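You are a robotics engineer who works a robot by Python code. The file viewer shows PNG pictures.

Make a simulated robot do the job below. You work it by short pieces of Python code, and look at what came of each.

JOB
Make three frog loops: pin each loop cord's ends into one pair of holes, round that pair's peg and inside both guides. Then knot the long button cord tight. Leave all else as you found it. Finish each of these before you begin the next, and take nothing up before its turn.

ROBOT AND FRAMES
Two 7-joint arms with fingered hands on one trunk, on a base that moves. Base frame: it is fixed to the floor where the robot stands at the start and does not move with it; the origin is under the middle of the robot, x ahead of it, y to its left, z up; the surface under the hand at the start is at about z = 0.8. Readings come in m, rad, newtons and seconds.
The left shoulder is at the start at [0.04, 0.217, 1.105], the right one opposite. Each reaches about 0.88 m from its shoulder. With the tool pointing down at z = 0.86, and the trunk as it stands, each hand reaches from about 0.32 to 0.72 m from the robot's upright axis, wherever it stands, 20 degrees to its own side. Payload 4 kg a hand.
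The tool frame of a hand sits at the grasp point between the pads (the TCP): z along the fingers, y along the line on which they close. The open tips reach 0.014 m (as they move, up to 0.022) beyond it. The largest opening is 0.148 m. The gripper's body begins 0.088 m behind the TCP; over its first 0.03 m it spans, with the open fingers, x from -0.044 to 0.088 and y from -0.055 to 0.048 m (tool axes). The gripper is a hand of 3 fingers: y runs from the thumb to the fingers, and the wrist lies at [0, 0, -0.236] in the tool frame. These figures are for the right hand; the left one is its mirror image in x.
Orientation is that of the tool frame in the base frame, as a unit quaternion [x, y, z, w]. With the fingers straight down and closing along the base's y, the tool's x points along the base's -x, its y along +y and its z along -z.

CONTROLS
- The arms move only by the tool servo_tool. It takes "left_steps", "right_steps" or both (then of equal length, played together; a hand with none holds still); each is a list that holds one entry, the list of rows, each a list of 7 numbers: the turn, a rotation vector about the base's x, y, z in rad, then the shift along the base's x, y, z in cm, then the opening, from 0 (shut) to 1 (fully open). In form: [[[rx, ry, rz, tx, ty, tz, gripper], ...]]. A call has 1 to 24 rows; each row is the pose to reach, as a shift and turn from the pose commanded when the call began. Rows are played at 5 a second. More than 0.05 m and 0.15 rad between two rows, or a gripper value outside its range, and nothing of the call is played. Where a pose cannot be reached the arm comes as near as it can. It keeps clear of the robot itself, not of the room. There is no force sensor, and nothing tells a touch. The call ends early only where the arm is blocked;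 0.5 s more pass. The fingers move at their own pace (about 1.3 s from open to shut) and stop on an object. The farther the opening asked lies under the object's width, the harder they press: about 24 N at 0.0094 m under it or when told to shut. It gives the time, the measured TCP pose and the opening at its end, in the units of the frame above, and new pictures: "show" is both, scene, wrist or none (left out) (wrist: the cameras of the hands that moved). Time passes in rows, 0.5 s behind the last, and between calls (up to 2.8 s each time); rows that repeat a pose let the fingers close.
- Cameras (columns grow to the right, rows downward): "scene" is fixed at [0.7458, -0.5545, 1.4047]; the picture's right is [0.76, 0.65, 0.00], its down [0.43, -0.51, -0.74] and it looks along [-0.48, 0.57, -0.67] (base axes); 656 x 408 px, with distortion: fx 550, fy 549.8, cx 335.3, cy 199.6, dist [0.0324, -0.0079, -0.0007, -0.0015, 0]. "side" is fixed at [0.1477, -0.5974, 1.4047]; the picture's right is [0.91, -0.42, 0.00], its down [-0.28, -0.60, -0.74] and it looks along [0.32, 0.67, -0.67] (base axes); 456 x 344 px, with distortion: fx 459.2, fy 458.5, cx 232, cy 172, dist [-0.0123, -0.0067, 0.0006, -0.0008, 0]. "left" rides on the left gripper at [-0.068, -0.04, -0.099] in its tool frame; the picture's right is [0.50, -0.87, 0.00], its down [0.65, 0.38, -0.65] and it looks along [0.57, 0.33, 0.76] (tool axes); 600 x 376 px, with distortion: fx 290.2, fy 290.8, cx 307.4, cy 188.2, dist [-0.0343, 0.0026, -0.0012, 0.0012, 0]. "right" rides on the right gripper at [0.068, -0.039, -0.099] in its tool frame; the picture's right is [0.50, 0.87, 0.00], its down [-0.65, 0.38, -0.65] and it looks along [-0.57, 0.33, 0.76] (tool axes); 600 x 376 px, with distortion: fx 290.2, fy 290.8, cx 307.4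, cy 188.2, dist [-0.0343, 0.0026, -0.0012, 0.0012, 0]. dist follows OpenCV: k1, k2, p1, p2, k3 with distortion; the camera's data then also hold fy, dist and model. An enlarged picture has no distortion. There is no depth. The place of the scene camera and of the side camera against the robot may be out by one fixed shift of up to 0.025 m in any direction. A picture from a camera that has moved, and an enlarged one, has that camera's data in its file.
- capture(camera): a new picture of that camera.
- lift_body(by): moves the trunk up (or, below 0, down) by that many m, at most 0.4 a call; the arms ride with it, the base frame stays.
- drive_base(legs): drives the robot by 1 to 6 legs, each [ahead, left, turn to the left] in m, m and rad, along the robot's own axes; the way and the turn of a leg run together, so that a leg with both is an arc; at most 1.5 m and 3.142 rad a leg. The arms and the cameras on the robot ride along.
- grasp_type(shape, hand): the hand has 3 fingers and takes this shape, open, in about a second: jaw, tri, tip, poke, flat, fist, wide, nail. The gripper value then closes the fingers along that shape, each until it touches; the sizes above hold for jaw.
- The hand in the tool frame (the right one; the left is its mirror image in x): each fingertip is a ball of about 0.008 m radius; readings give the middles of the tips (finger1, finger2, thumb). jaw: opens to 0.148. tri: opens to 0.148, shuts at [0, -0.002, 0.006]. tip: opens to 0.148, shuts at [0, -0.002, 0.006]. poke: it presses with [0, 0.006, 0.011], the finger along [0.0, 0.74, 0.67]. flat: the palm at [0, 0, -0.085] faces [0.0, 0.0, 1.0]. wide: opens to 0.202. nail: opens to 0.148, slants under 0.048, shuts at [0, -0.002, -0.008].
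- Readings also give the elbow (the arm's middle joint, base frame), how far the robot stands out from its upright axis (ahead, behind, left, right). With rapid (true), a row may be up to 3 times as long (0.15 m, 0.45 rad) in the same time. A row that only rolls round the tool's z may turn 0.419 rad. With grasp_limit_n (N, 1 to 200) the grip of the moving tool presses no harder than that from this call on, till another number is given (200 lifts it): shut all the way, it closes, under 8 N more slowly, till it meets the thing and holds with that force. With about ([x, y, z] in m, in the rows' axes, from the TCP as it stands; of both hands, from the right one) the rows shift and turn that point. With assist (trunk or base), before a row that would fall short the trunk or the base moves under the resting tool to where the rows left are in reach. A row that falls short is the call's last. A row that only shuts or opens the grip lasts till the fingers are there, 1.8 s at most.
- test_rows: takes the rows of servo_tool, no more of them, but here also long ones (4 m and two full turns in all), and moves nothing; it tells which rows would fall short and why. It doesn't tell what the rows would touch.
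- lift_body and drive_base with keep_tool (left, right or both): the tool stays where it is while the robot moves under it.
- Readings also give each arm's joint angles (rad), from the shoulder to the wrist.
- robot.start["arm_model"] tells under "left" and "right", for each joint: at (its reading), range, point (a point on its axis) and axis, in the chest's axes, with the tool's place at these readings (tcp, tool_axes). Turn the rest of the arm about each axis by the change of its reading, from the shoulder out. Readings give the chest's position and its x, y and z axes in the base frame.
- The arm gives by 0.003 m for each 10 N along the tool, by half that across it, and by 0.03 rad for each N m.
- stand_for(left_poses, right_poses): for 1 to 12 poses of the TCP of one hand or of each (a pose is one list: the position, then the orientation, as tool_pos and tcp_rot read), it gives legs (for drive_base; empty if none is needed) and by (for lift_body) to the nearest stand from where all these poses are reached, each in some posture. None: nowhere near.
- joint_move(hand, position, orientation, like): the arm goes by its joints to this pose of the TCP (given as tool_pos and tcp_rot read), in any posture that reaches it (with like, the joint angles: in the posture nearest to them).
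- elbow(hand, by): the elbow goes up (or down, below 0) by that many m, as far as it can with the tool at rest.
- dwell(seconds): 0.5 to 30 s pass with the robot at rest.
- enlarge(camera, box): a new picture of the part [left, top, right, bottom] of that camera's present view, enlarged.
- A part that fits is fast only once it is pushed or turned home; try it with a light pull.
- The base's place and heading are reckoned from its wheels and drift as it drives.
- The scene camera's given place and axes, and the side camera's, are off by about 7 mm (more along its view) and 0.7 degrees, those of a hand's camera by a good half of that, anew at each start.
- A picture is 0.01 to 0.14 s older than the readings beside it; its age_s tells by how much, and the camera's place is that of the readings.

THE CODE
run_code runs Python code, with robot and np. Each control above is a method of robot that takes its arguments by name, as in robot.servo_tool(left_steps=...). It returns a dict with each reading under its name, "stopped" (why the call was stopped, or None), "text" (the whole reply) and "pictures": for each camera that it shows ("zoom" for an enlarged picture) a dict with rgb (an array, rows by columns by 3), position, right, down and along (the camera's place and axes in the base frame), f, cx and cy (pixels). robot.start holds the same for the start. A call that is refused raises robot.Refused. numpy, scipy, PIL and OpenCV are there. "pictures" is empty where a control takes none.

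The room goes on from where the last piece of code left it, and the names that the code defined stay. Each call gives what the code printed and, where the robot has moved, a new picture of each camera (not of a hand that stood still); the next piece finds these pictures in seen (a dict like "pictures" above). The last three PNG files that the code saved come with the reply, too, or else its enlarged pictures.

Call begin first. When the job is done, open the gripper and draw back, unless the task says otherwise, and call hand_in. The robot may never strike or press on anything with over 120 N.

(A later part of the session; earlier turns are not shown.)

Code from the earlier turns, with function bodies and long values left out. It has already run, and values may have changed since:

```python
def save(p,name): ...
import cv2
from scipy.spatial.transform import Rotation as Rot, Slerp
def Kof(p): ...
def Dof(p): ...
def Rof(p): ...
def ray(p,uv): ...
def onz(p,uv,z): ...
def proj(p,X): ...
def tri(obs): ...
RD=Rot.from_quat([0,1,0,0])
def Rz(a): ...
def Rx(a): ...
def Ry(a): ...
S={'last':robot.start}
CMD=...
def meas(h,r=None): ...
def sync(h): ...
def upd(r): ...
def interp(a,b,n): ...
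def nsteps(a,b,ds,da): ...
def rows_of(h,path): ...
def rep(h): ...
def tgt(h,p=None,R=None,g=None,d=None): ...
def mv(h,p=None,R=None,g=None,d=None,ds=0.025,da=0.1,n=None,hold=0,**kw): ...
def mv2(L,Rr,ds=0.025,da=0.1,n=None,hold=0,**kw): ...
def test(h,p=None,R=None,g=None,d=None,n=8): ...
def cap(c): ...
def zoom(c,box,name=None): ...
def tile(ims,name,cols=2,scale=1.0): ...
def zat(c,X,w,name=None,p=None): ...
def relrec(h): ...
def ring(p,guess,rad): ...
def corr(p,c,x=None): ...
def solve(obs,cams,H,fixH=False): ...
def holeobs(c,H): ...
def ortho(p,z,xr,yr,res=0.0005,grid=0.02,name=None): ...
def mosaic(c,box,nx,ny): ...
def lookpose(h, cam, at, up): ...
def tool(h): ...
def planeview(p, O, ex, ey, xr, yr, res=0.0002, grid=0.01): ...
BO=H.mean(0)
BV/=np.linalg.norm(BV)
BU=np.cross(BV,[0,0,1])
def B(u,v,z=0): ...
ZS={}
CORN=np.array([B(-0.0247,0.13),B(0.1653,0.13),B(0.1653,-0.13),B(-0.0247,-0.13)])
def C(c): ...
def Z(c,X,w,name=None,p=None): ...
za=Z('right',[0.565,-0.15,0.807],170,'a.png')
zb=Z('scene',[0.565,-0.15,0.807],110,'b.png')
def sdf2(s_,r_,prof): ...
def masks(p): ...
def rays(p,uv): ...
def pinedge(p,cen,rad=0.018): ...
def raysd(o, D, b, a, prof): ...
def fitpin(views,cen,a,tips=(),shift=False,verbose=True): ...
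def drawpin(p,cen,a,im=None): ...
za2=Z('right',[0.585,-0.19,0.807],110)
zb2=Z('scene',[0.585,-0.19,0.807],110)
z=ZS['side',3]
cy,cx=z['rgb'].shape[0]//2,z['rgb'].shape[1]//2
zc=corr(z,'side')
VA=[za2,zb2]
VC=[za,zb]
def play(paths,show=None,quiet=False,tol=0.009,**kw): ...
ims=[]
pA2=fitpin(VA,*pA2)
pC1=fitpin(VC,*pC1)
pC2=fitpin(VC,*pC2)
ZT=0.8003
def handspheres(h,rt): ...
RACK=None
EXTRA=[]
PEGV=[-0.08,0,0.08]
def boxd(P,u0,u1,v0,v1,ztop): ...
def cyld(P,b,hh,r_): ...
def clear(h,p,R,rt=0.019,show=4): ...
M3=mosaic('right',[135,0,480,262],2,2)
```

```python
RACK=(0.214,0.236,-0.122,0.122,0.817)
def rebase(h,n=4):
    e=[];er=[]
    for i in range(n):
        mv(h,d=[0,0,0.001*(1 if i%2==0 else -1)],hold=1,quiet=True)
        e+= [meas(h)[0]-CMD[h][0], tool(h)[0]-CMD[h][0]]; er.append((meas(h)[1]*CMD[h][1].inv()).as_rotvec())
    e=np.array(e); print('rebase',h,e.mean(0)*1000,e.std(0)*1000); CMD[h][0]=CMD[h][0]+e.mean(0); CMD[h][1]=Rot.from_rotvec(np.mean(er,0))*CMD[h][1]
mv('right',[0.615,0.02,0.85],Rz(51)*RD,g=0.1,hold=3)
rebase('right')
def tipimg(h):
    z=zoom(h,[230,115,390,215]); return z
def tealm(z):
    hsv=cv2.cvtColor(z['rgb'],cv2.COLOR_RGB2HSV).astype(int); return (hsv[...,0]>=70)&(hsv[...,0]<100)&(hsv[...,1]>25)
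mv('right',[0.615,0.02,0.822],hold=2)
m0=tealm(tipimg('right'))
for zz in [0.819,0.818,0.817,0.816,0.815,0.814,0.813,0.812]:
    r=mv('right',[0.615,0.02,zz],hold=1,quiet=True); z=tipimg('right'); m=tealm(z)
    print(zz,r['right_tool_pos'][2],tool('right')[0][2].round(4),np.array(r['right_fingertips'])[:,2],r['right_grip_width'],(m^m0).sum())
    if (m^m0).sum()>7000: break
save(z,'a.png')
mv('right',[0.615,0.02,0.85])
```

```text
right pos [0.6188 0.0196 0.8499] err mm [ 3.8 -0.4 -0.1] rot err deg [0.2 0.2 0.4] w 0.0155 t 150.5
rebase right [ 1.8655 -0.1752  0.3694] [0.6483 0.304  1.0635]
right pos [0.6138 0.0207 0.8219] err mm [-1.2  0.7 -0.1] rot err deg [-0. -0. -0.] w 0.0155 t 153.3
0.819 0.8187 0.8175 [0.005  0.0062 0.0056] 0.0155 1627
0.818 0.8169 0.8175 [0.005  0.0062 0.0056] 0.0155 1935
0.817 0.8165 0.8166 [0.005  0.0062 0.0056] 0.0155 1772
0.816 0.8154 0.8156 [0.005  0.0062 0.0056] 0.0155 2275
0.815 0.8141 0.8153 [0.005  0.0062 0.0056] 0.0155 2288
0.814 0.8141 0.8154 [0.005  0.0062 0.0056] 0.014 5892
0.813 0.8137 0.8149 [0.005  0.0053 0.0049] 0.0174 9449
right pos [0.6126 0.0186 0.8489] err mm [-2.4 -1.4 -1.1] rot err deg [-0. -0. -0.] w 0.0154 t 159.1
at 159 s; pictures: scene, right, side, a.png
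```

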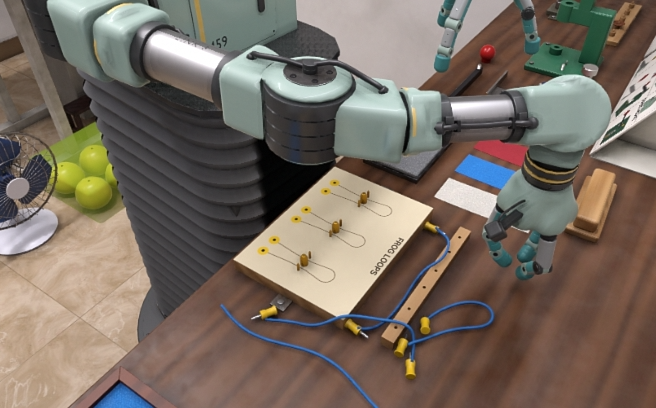

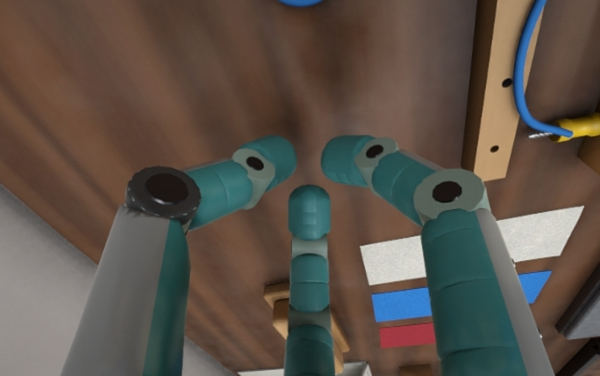

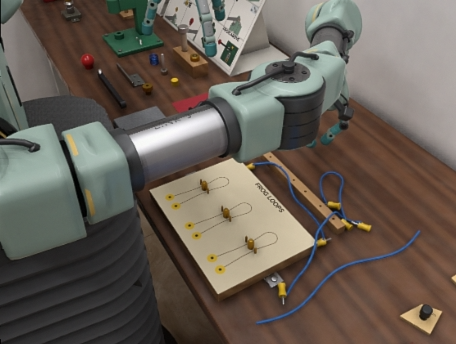

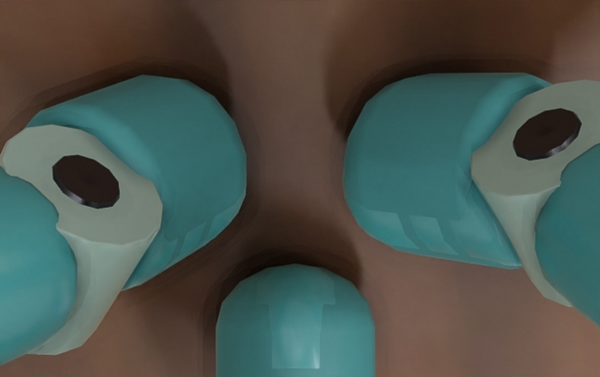

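```python
G=np.array([0.577,-0.060,0.8145]); R=Rz(51)*RD
G=G+R.apply([0,0.002,0])
print(clear('right',G,R))
mv('right',G+[0,0,0.03],R,g=0.13,hold=2)
mv('right',G+[0,0,0.002],ds=0.008,hold=1)
def mark(p,X,col=(255,0,0),im=None):
    im=p['rgb'].copy() if im is None else im
    for u in np.atleast_2d(proj(p,X)): cv2.drawMarker(im,(int(round(u[0])),int(round(u[1]))),col,cv2.MARKER_CROSS,12,1)
    return im
z=Z('right',G-[0,0,0.012],200); z2=Z('scene',G,110)
tile([mark(z,[G[0],G[1],0.802]),mark(z2,[G[0],G[1],0.802])],'a.png')
```

```text
[('table', -1.3, 'f1tip'), ('rack', 2.6, 'f1d'), ('board', 57.4, 'f1m'), ('brk', 139.5, 'f1m')]
right pos [ 0.5749 -0.0591  0.8444] err mm [-0.5 -0.4 -0.1] rot err deg [-0.2 -0.4 -0.1] w 0.0203 t 161.1
right pos [ 0.5762 -0.0584  0.8159] err mm [ 0.8  0.3 -0.6] rot err deg [-0.1 -0.4 -0.1] w 0.0203 t 162.4
at 162 s; pictures: scene, right, side, a.png
```

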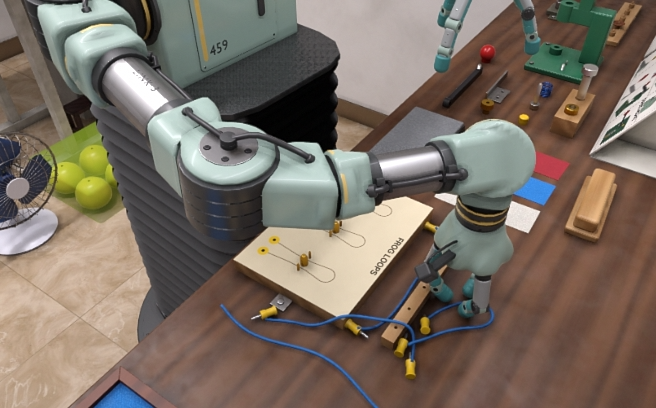

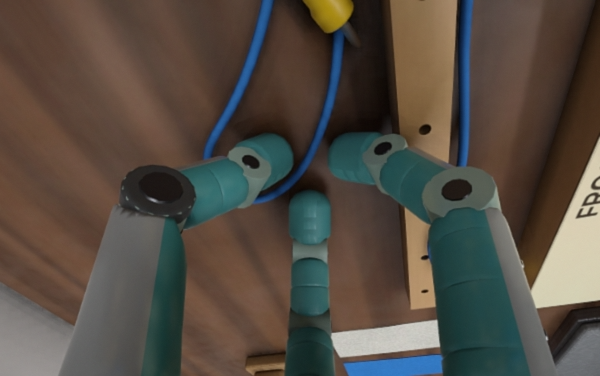

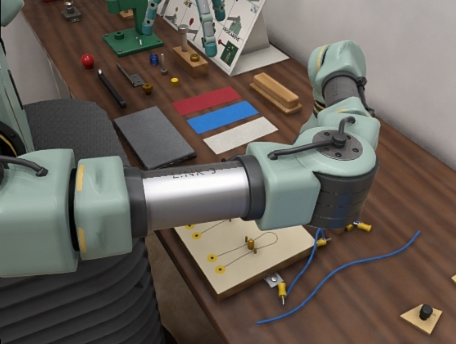

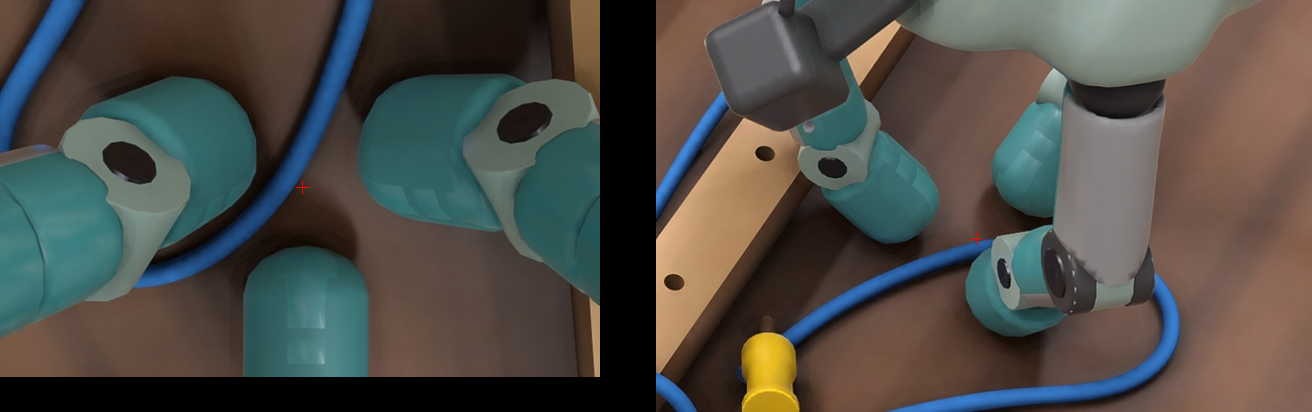

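```python
mv('right',G,hold=1)
r=mv('right',g=0.0,hold=2,grasp_limit_n=10); print(r['right_fingertips'])
z=Z('right',G-[0,0,0.012],200); z2=Z('scene',G,110)
r=mv('right',d=[0,0,0.025],ds=0.005); print(r['right_fingertips'])
z3=Z('right',G+[0,0,0.013],200); z4=Z('scene',G,110)
tile([z,z2,z3,z4],'a.png')
```

```text
right pos [ 0.5754 -0.0585  0.8151] err mm [-0.   0.2  0.6] rot err deg [-0.  -0.5 -0.1] w 0.0202 t 162.9
right pos [ 0.5742 -0.0584  0.8166] err mm [-1.2  0.3  2.1] rot err deg [-0.1 -0.7 -0.1] w 0.0 t 164.1
[[0.0064, 0.0041, 0.007], [-0.0072, 0.0044, 0.007], [0.0004, -0.0059, 0.0075]]
right pos [ 0.5748 -0.0582  0.8378] err mm [-0.6  0.5 -1.7] rot err deg [-0.  -0.5 -0.1] w 0.0 t 165.8
[[0.0048, 0.0034, 0.0071], [-0.0052, 0.0024, 0.0078], [0.0004, -0.0059, 0.0075]]
at 168 s; pictures: scene, right, side, a.png
```

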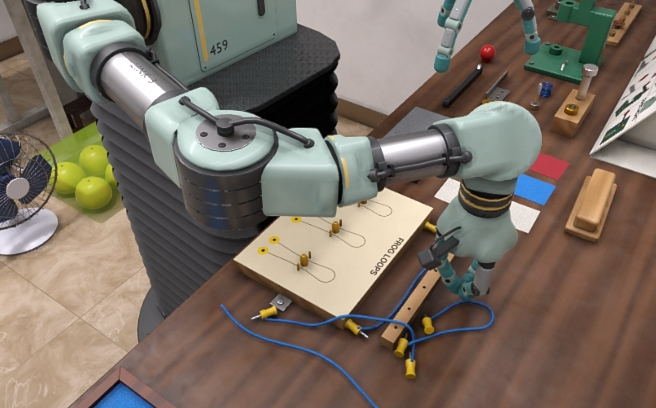

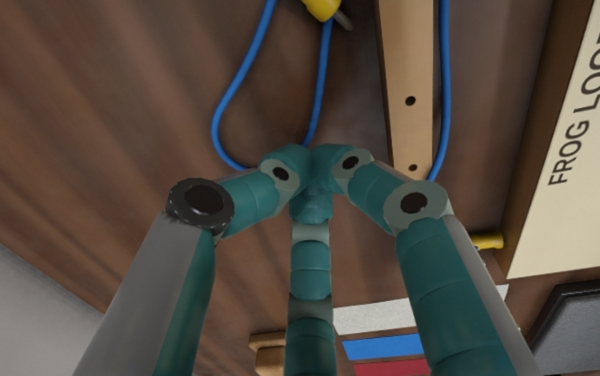

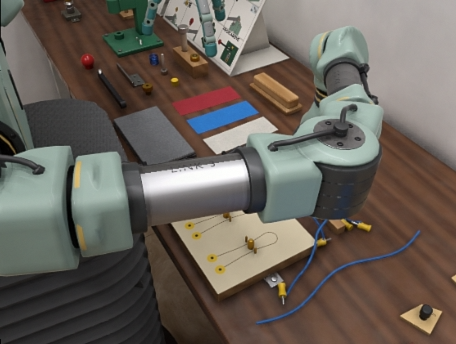

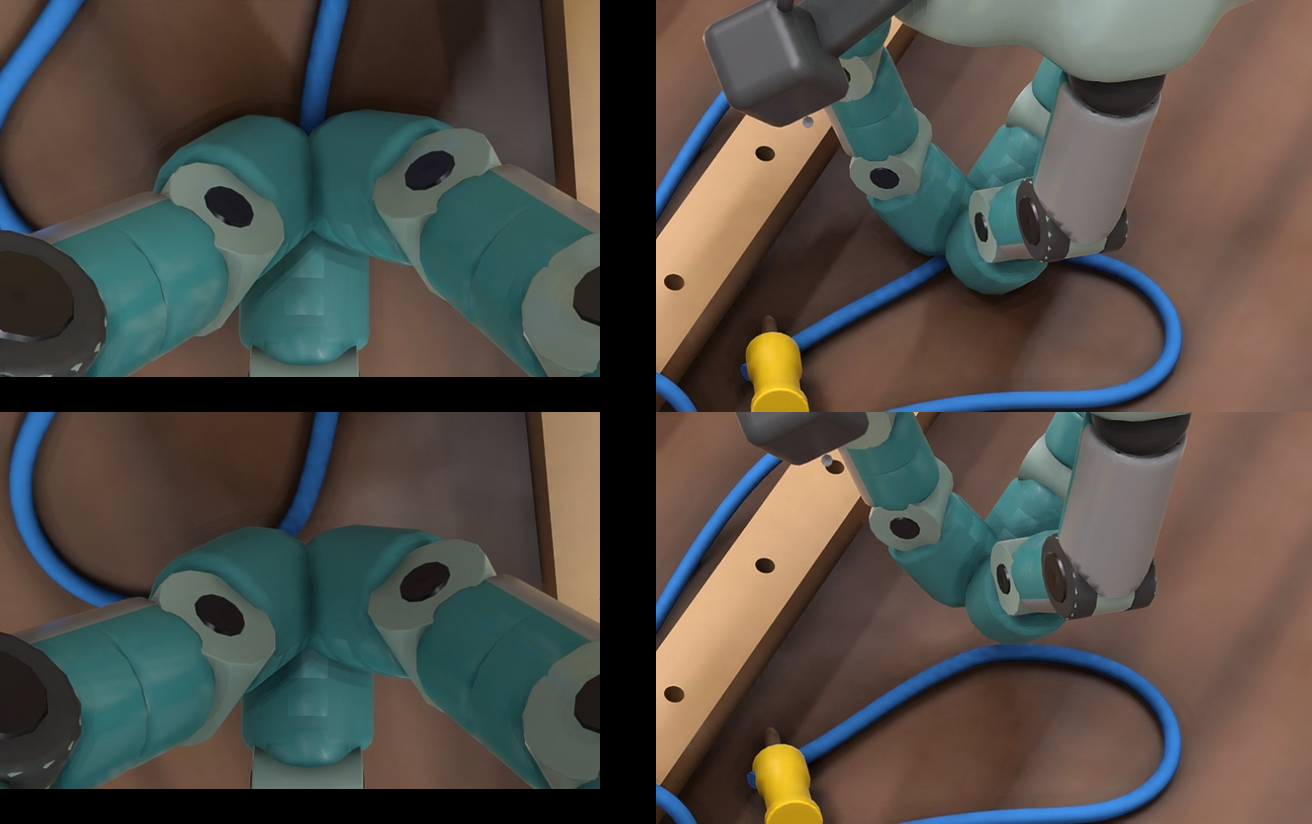

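```python
mv('right',g=0.13,hold=2,quiet=True)
G=np.array([0.5745,-0.0585,0.8145])
mv('right',G+[0,0,0.002],ds=0.008,quiet=True)
mv('right',G-[0,0,0.003],ds=0.003,hold=1)
z0=Z('right',G-[0,0,0.012],200)
r=mv('right',g=0.0,hold=4,grasp_limit_n=5); print(r['right_fingertips'])
z=Z('right',G-[0,0,0.012],200); z2=Z('scene',G,110)
r=mv('right',d=[0,0,0.025],ds=0.004); print(r['right_fingertips'])
z3=Z('right',G+[0,0,0.013],200); z4=Z('scene',G,110)
tile([z0,z,z2,z3,z4],'a.png',cols=3,scale=0.8)
```

```text
right pos [ 0.5742 -0.0574  0.815 ] err mm [-0.3  1.1  3.5] rot err deg [-0.  -0.5 -0.1] w 0.0188 t 173.4
right pos [ 0.5759 -0.0584  0.8167] err mm [1.4 0.1 5.2] rot err deg [ 0.  -0.6 -0.2] w 0.0001 t 175.0
[[0.0062, 0.0044, 0.0075], [-0.0058, 0.0043, 0.0069], [-0.0003, -0.005, 0.0089]]
right pos [ 0.5737 -0.0591  0.8356] err mm [-0.8 -0.6 -0.9] rot err deg [-0.1 -0.6 -0.1] w 0.0001 t 179.0
[[0.0048, 0.0026, 0.0072], [-0.0055, 0.0027, 0.0069], [0.0, -0.0056, 0.0065]]
at 181 s; pictures: scene, side, a.png
```

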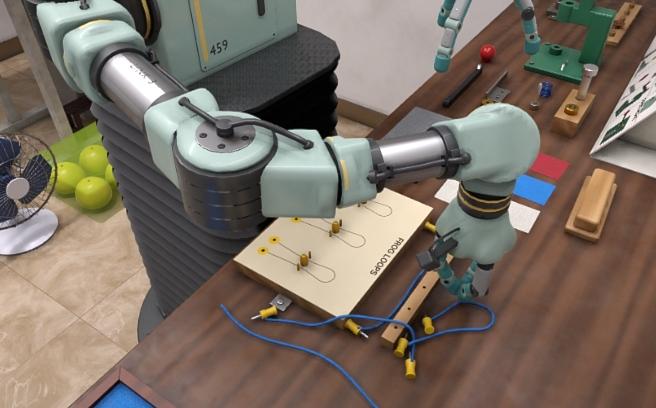

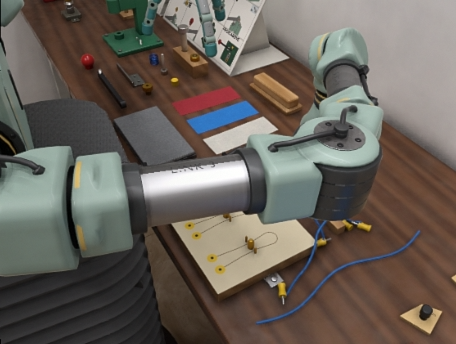

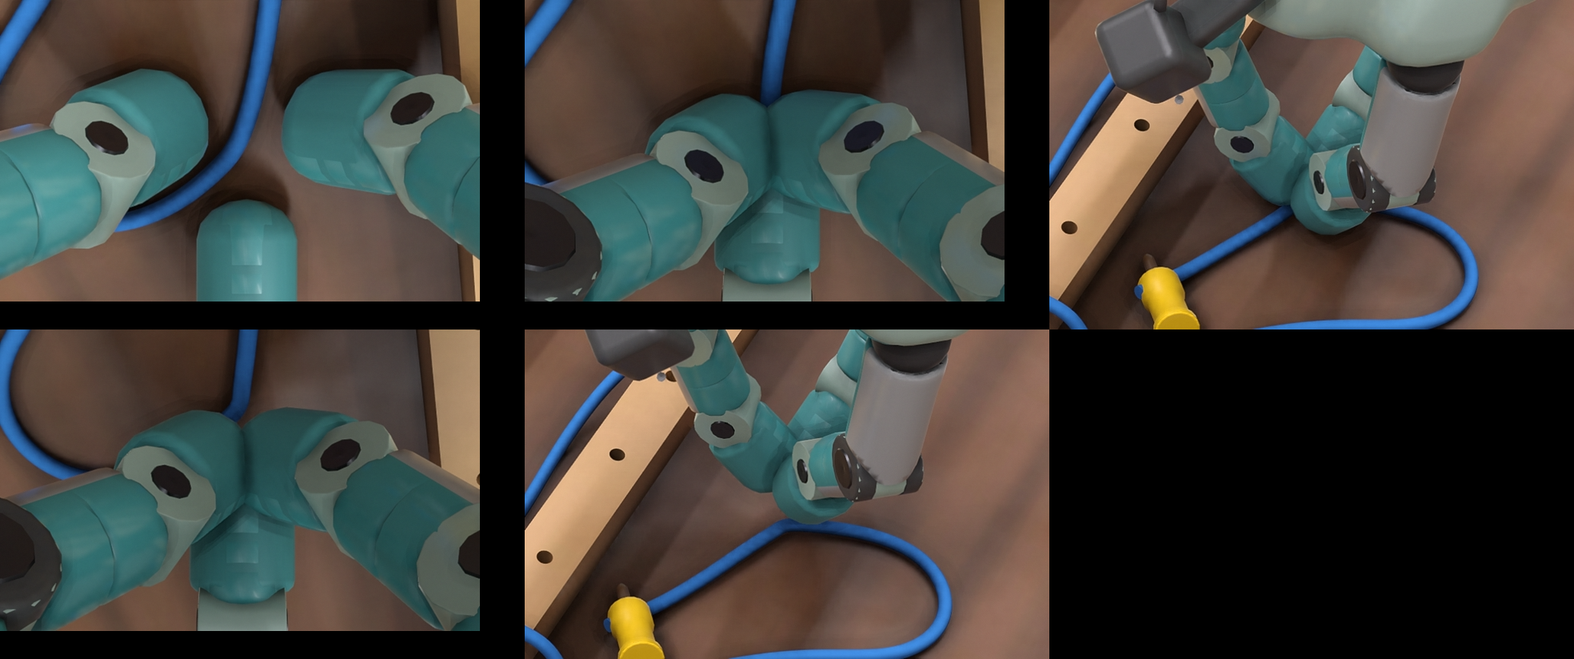

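```python
mv('right',g=0.13,hold=2,quiet=True,grasp_limit_n=200)
G=np.array([0.5745,-0.0585,0.8145])
mv('right',G+[0,0,0.002],ds=0.008,quiet=True)
mv('right',G-[0,0,0.0015],ds=0.003,hold=1)
ims=[]
for g in(0.09,0.065,0.04):
    r=mv('right',g=g,hold=2); print(r['right_fingertips']); ims.append(Z('right',G-[0,0,0.012],130))
r=mv('right',d=[0,0,0.02],ds=0.004); print(r['right_fingertips'])
ims+=[Z('right',G+[0,0,0.008],130),Z('scene',G,110)]
tile(ims,'a.png',cols=3,scale=0.8)
```

```text
right pos [ 0.5747 -0.0587  0.8145] err mm [ 0.2 -0.2  1.5] rot err deg [-0.1 -0.4 -0.2] w 0.0193 t 185.9
right pos [ 0.5742 -0.0585  0.8145] err mm [-0.3  0.   1.5] rot err deg [ 0.  -0.4 -0.2] w 0.0132 t 187.7
[[0.012, 0.0065, 0.0049], [-0.0118, 0.0062, 0.0058], [0.0003, -0.0151, 0.006]]
right pos [ 0.5743 -0.0597  0.8146] err mm [-0.2 -1.2  1.6] rot err deg [ 0.  -0.4 -0.2] w 0.0095 t 189.3
[[0.0101, 0.0047, 0.0051], [-0.0092, 0.0058, 0.005], [-0.0003, -0.0125, 0.0046]]
right pos [ 0.5737 -0.0593  0.811 ] err mm [-0.8 -0.8 -2. ] rot err deg [-0.1 -0.4 -0.2] w 0.0094 t 190.3
[[0.0044, 0.0025, 0.0024], [-0.0062, 0.0024, 0.003], [-0.0001, -0.0073, 0.0028]]
right pos [ 0.5741 -0.0593  0.8314] err mm [-0.4 -0.8 -1.6] rot err deg [-0.1 -0.4 -0.2] w 0.0067 t 191.8
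[[0.0072, 0.0041, 0.0037], [-0.0061, 0.0043, 0.0035], [-0.0002, -0.0092, 0.0056]]
at 192 s; pictures: scene, right, side, a.png
```

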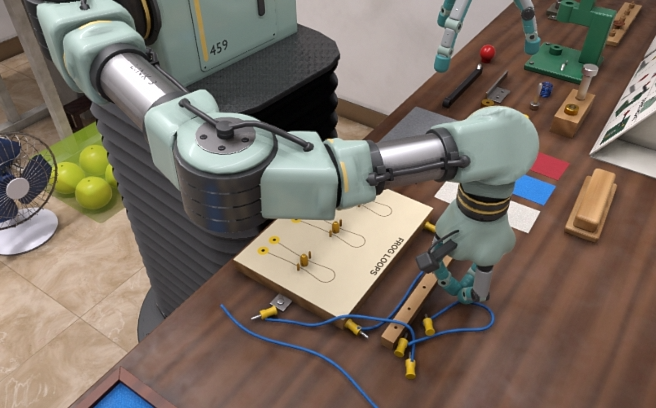

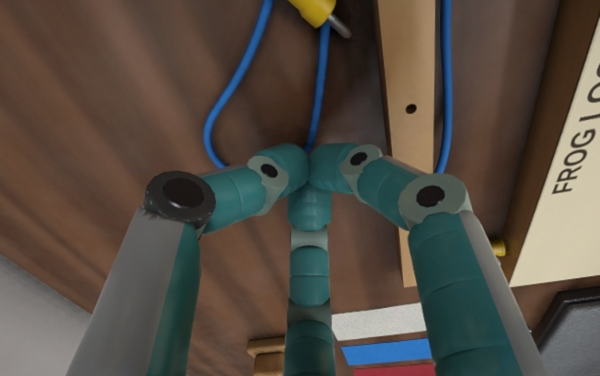

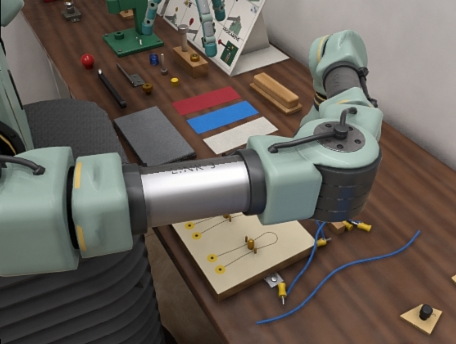

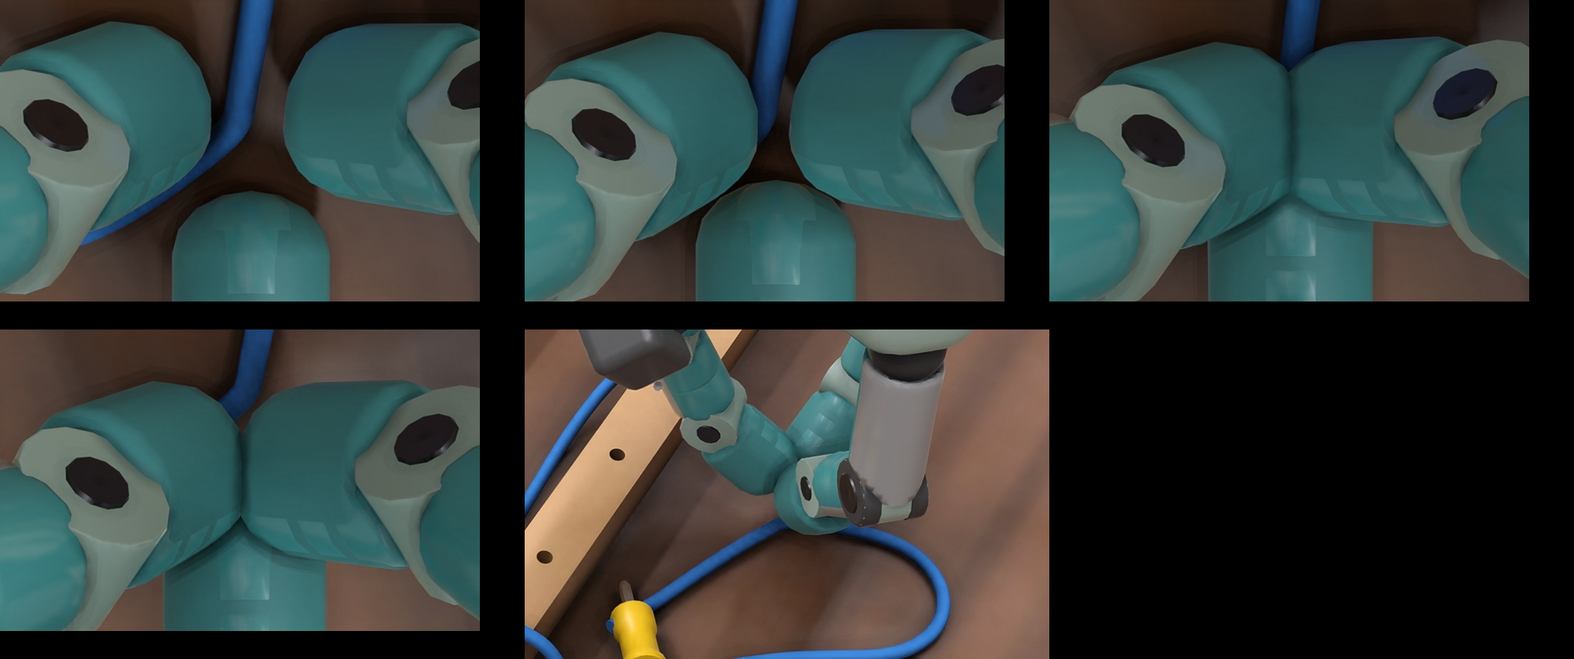

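```python
mv('right',d=[0,0,0.05],g=0.2,quiet=True)
mv('right',[0.46,-0.20,1.0],Rz(90)*RD,quiet=True)
pp,RR=lookpose('left',np.array([0.48,0.10,1.0]),[0.48,-0.20,1.0],[0,0,-1])
mv('left',pp,RR,hold=2)
ims=[]
for sh,gs in[('nail',[0.25,0.1,0.0]),('tip',[0.1])]:
    upd(robot.grasp_type(shape=sh,hand='right')); CMD['right'][2]=1
    for g in gs:
        r=mv('right',g=g,hold=3); print(r['right_fingertips'])
        t,R=meas('right'); z=Z('left',t+[0.01,0,0.02],130)
        ims.append(planeview(z,t,R.apply([0,-1,0]),R.apply([0,0,1]),[-0.04,0.08],[-0.05,0.025]))
tile(ims,'a.png')
```

```text
left pos [ 0.4791 -0.0269  0.9967] err mm [-0.8 -0.6  1.7] rot err deg [ 0.4  0.  -0.2] w 0.1479 t 197.6
right pos [ 0.46   -0.2017  0.9984] err mm [ 0.  -1.7 -1.6] rot err deg [ 0.2 -0.4 -0.3] w 0.0369 t 201.7
[[0.0222, 0.0136, -0.0091], [-0.0229, 0.0129, -0.0078], [0.0001, -0.0272, -0.0082]]
right pos [ 0.46   -0.2017  0.9984] err mm [ 0.  -1.7 -1.6] rot err deg [ 0.2 -0.4 -0.3] w 0.0142 t 203.5
[[0.0131, 0.0071, -0.0084], [-0.0133, 0.007, -0.0084], [-0.0003, -0.0149, -0.0078]]
right pos [ 0.46   -0.2017  0.9984] err mm [ 0.  -1.7 -1.6] rot err deg [ 0.2 -0.4 -0.3] w 0.0 t 205.0
[[0.006, 0.0045, -0.0081], [-0.0054, 0.0038, -0.0078], [-0.0001, -0.0046, -0.0088]]
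right pos [ 0.46   -0.2017  0.9984] err mm [ 0.  -1.7 -1.6] rot err deg [ 0.2 -0.4 -0.3] w 0.0142 t 209.5
[[0.013, 0.0082, 0.0055], [-0.0139, 0.0072, 0.0058], [-0.0002, -0.0146, 0.0061]]
at 210 s; pictures: scene, right, left, side, a.png
```

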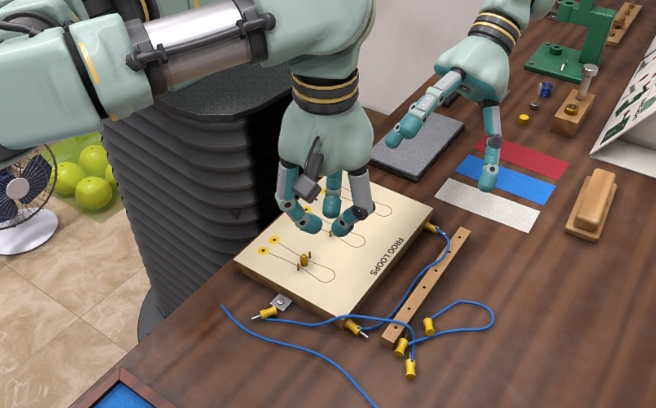

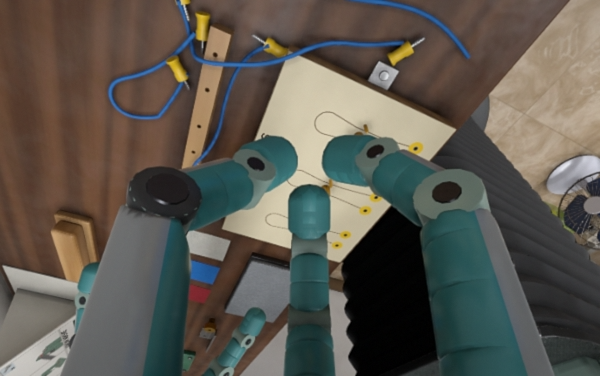

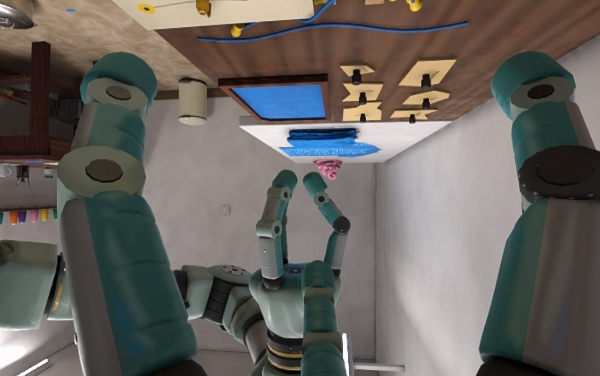

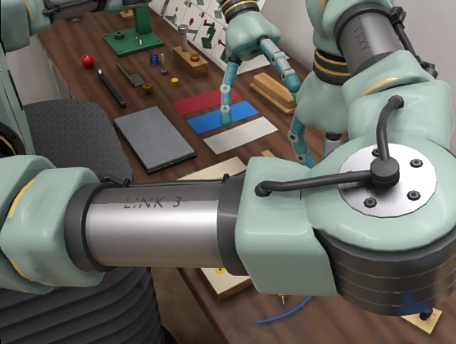

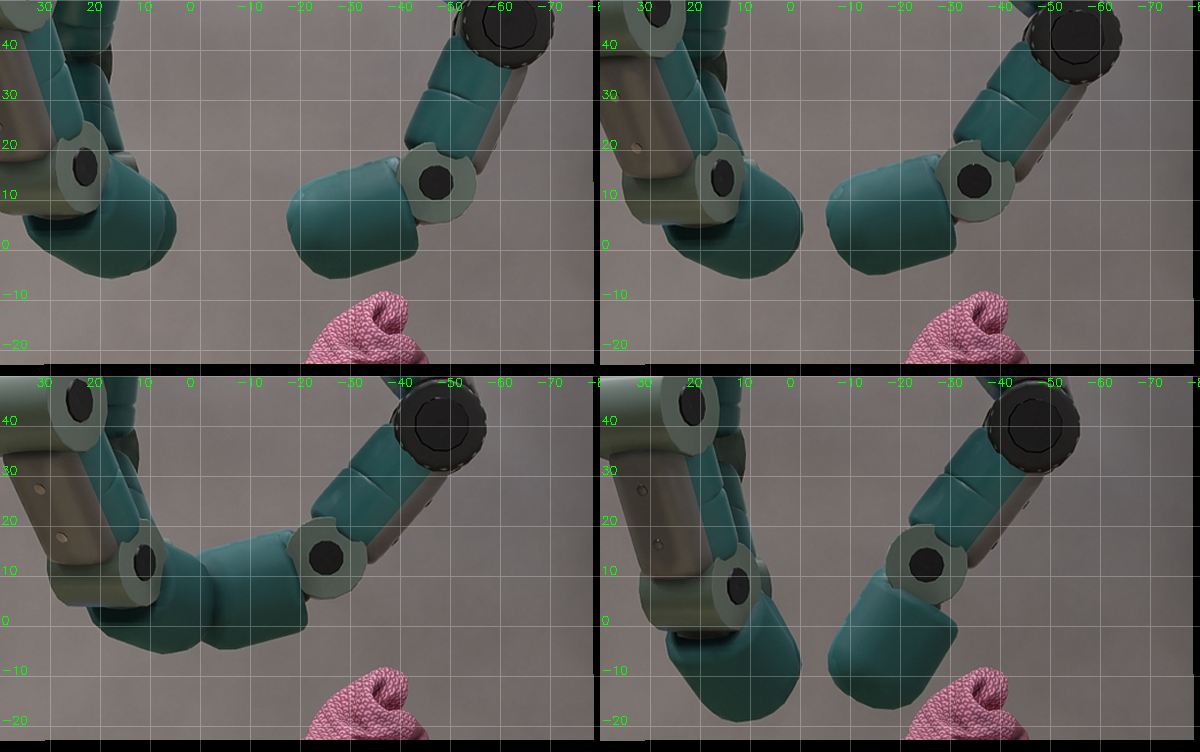

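```python
mv('left',[0.42,0.17,1.05],Rz(120)*RD,quiet=True)
def tipr(h):
    T=np.array(S['last'][h+'_fingertips']); return np.round(np.hypot(T[:,0],T[:,1])*1000,1),np.round(T[:,2]*1000,1),S['last'][h+'_grip_width']
for sh in('tip','jaw'):
    upd(robot.grasp_type(shape=sh,hand='right')); CMD['right'][2]=1
    for lim in(200,2):
        for g in(0.04,0.025,0.012,0.005,0):
            mv('right',g=0.08,hold=1,quiet=True,grasp_limit_n=lim)
            mv('right',g=g,hold=4,quiet=True); print(sh,lim,g,*tipr('right'))
```

```text
tip 200 0.04 [ 9.4 10.6  9.5] [6.  5.9 6.7] 0.0054
tip 200 0.025 [ 9.1  9.7 10.3] [4.9 5.3 6.4] 0.0047
tip 200 0.012 [5.9 5.8 4.5] [5.8 6.1 5.1] 0.0
tip 200 0.005 [5.3 5.8 5.6] [6.2 6.  5.3] 0.0
tip 200 0 [6.1 6.6 5.5] [5.6 6.4 6.5] 0.0
tip 2 0.04 [ 9.1  9.6 10.1] [4.7 5.2 4.3] 0.0082
tip 2 0.025 [ 9.7 10.9  9.9] [5.9 6.1 6. ] 0.0025
tip 2 0.012 [8.4 8.3 7. ] [6.  6.7 6.6] 0.0
tip 2 0.005 [8.  6.9 6.9] [6.4 7.3 6.6] 0.0001
tip 2 0 [7.4 7.6 7.5] [6.6 6.5 7. ] 0.0
jaw 200 0.04 [10.9 11.7 11.4] [5.4 5.9 6.3] 0.0063
jaw 200 0.025 [6.4 6.4 7.9] [3.7 3.1 4.7] 0.0073
jaw 200 0.012 [5.6 5.4 4.7] [5.7 6.1 6.4] 0.0
jaw 200 0.005 [6.  6.  6.2] [5.9 6.1 5. ] 0.0002
jaw 200 0 [6.5 7.  4.9] [6.3 5.3 5.9] 0.0
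jaw 2 0.04 [11.8 10.6 11.3] [6.3 5.6 5.6] 0.0073
jaw 2 0.025 [7.8 7.7 9.8] [4.9 5.1 5.2] 0.0059
jaw 2 0.012 [7.2 7.2 6.8] [6.4 7.4 6.8] 0.0003
jaw 2 0.005 [7.9 6.7 7.1] [7.2 7.5 7.2] 0.0
jaw 2 0 [8.2 7.2 8. ] [5.6 7.1 5.8] 0.0
at 273 s; pictures: scene, right, left, side
```

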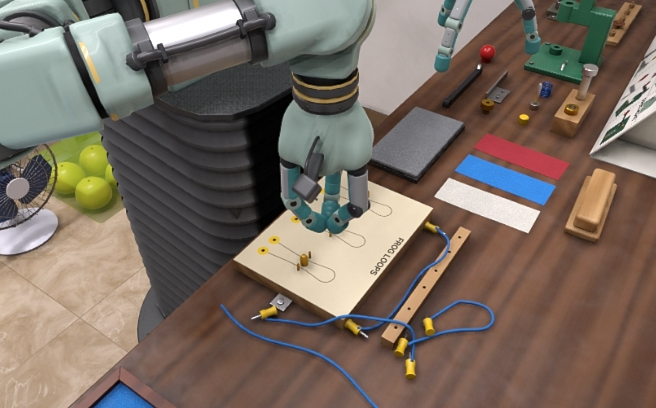

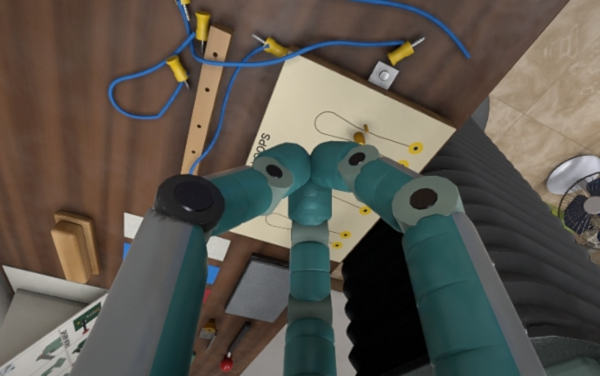

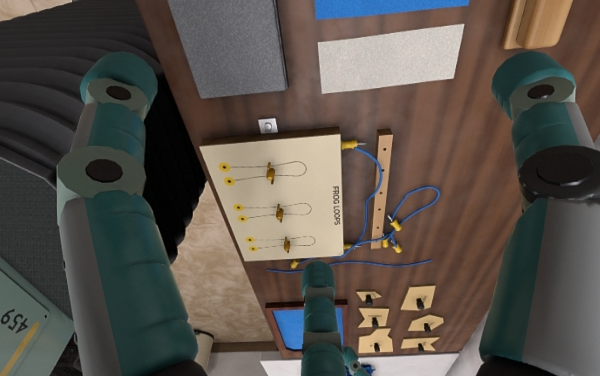

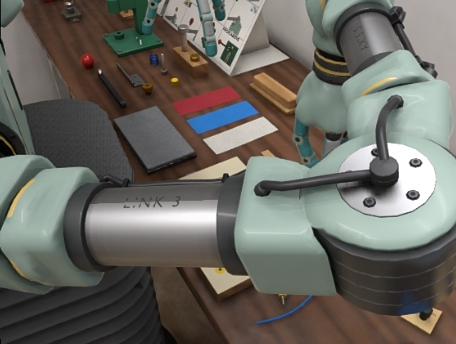

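```python
def shape(h,sh):
    upd(robot.grasp_type(shape=sh,hand=h)); CMD[h][2]=1
def cordat(p,X,z,rad=0.012):
    # middle and direction of the blue cord near X, taken to lie at height z
    yel,blue,teal=masks(p); vv,uu=np.nonzero(blue); D=rays(p,np.c_[uu,vv]); P=p['position']+D*((z-p['position'][2])/D[:,2:])
    c=np.array([X[0],X[1],z],float)
    for it in range(3):
        Q=P[np.linalg.norm(P-c,axis=1)<rad]
        m=Q.mean(0); w,v=np.linalg.eigh(np.cov((Q-m)[:,:2].T)); d=np.r_[v[:,1],0]
        c=m+d*((np.array([X[0],X[1],z])-m)@d)
    return c,np.degrees(np.arctan2(d[1],d[0]))%180
z=Z('scene',[0.59,-0.08,0.802],130)
c,az=cordat(z,[0.607,-0.088],0.802); print(c,az)
def trial(h,c,yaw,sh,zc,g,lim,g0=0.12,lift=0.02,hold=3):
    if S['last'][h+'_shape']!=sh:
        mv(h,[c[0],c[1],0.9],Rz(yaw)*RD,quiet=True); shape(h,sh)
    R=Rz(yaw)*RD; G=np.array([c[0],c[1],zc])+R.apply([0,0.002,0])
    mv(h,G+[0,0,0.03],R,g=g0,hold=2,quiet=True,grasp_limit_n=lim)
    mv(h,G+[0,0,0.004],ds=0.01,quiet=True); mv(h,G,ds=0.003,hold=1,quiet=True); z0=meas(h)[0][2]
    mv(h,g=g,hold=hold,quiet=True); a=tipr(h); z1=meas(h)[0][2]
    mv(h,d=[0,0,lift],ds=0.004,quiet=True); print(sh,zc,g,lim,'z',z0,z1,*a,'->',*tipr(h))
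    return Z('scene',[c[0],c[1],0.81],80+30)
ims=[trial('right',c,az,'tip',0.8135,0.03,2)]
tile(ims,'a.png')
```

```text
[ 0.6094 -0.0907  0.802 ] 41.197921109659006
tip 0.8135 0.03 2 z 0.815 0.814 [ 9.5  9.7 10.2] [5.2 4.6 5.1] 0.008 -> [ 9.5  9.7 10.2] [5.2 4.6 5.1] 0.0077
at 283 s; pictures: scene, right, side, a.png
```

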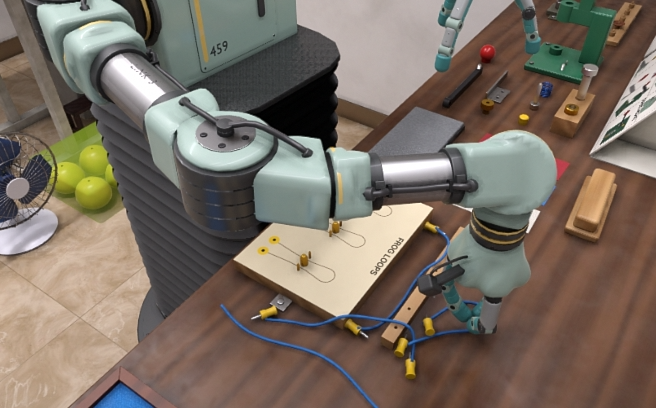

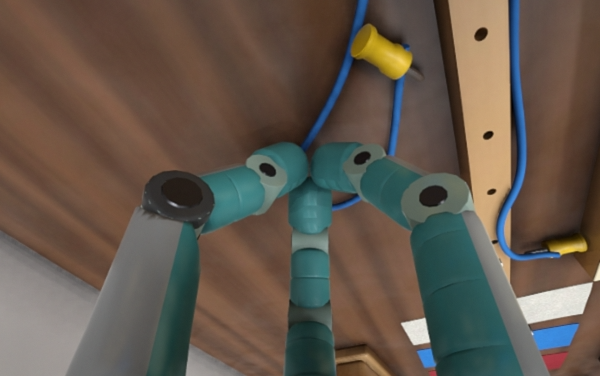

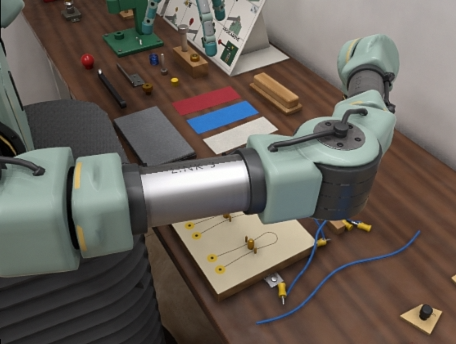

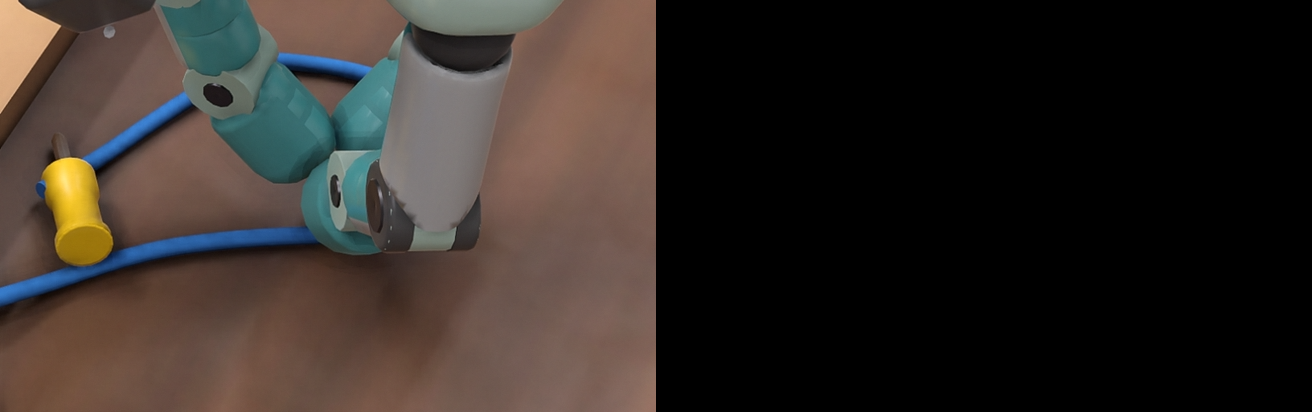

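```python
mv('right',g=0.12,quiet=True); mv('right',d=[0,0,0.06],quiet=True)
c,az=cordat(Z('scene',[0.59,-0.08,0.802],130),[0.607,-0.088],0.802); print(c,az)
ims=[trial('right',c,az,'nail',0.8015,0.0,5)]
ims.append(Z('right',meas('right')[0],220))
tile(ims,'a.png')
```

```text
[ 0.6105 -0.0918  0.802 ] 42.541542903236746
nail 0.8015 0.0 5 z 0.7994 0.8016 [7.2 8.4 7.4] [-6.3 -5.6 -5.7] 0.0001 -> [7.2 8.4 7.4] [-6.3 -5.6 -5.7] 0.0001
at 295 s; pictures: scene, right, side, a.png
```

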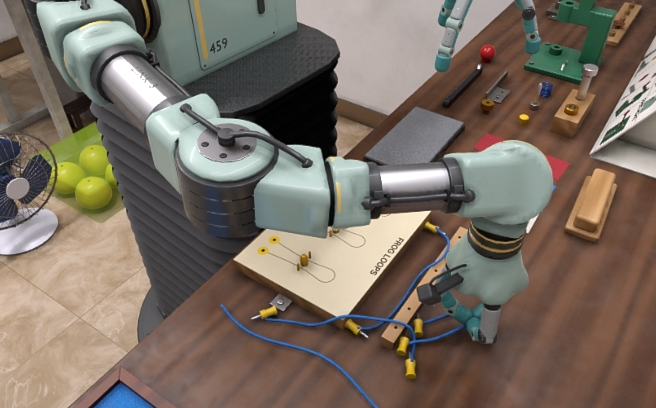

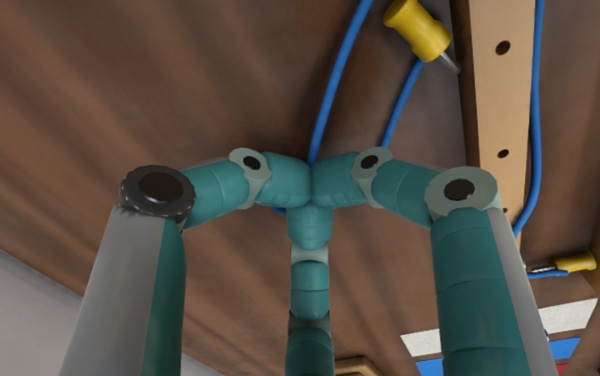

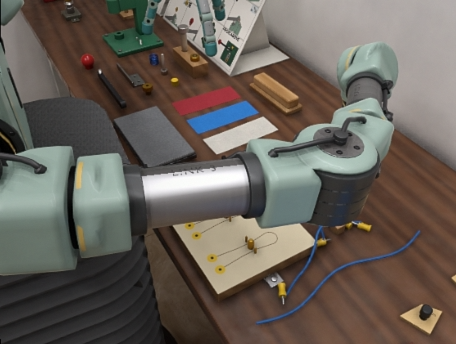

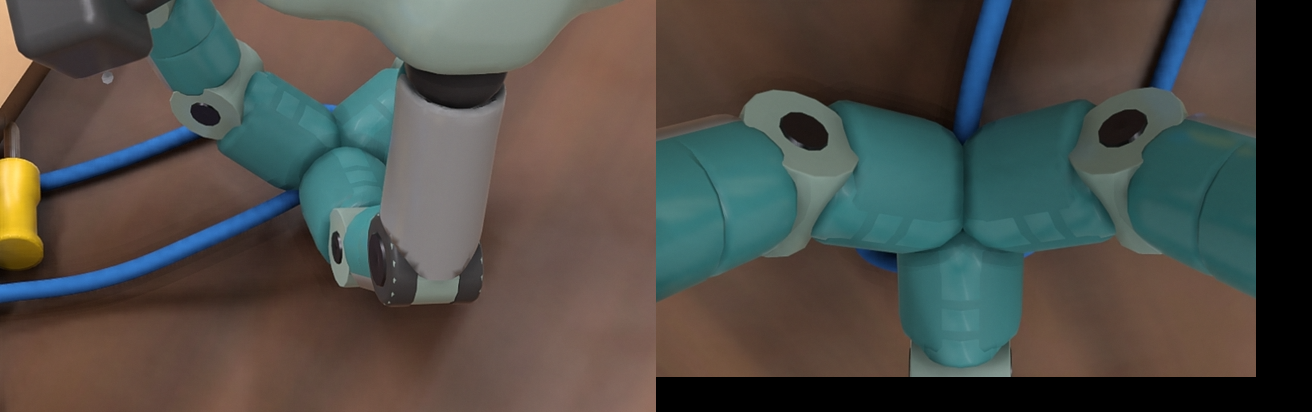

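```python
ims=[]
for i in range(3):
    mv('right',d=[-0.003,-0.004,0.035],ds=0.008,quiet=True); print(tipr('right'))
    ims.append(Z('scene',[0.59,-0.10,0.84],200))
tile(ims,'a.png')
```

```text
(array([7.2, 8.4, 7.4]), array([-6.3, -5.6, -5.7]), 0.0001)
(array([7.2, 8.4, 7.4]), array([-6.3, -5.6, -5.7]), 0.0001)
(array([7.2, 8.4, 7.4]), array([-6.3, -5.6, -5.7]), 0.0001)
at 301 s; pictures: scene, right, side, a.png
```

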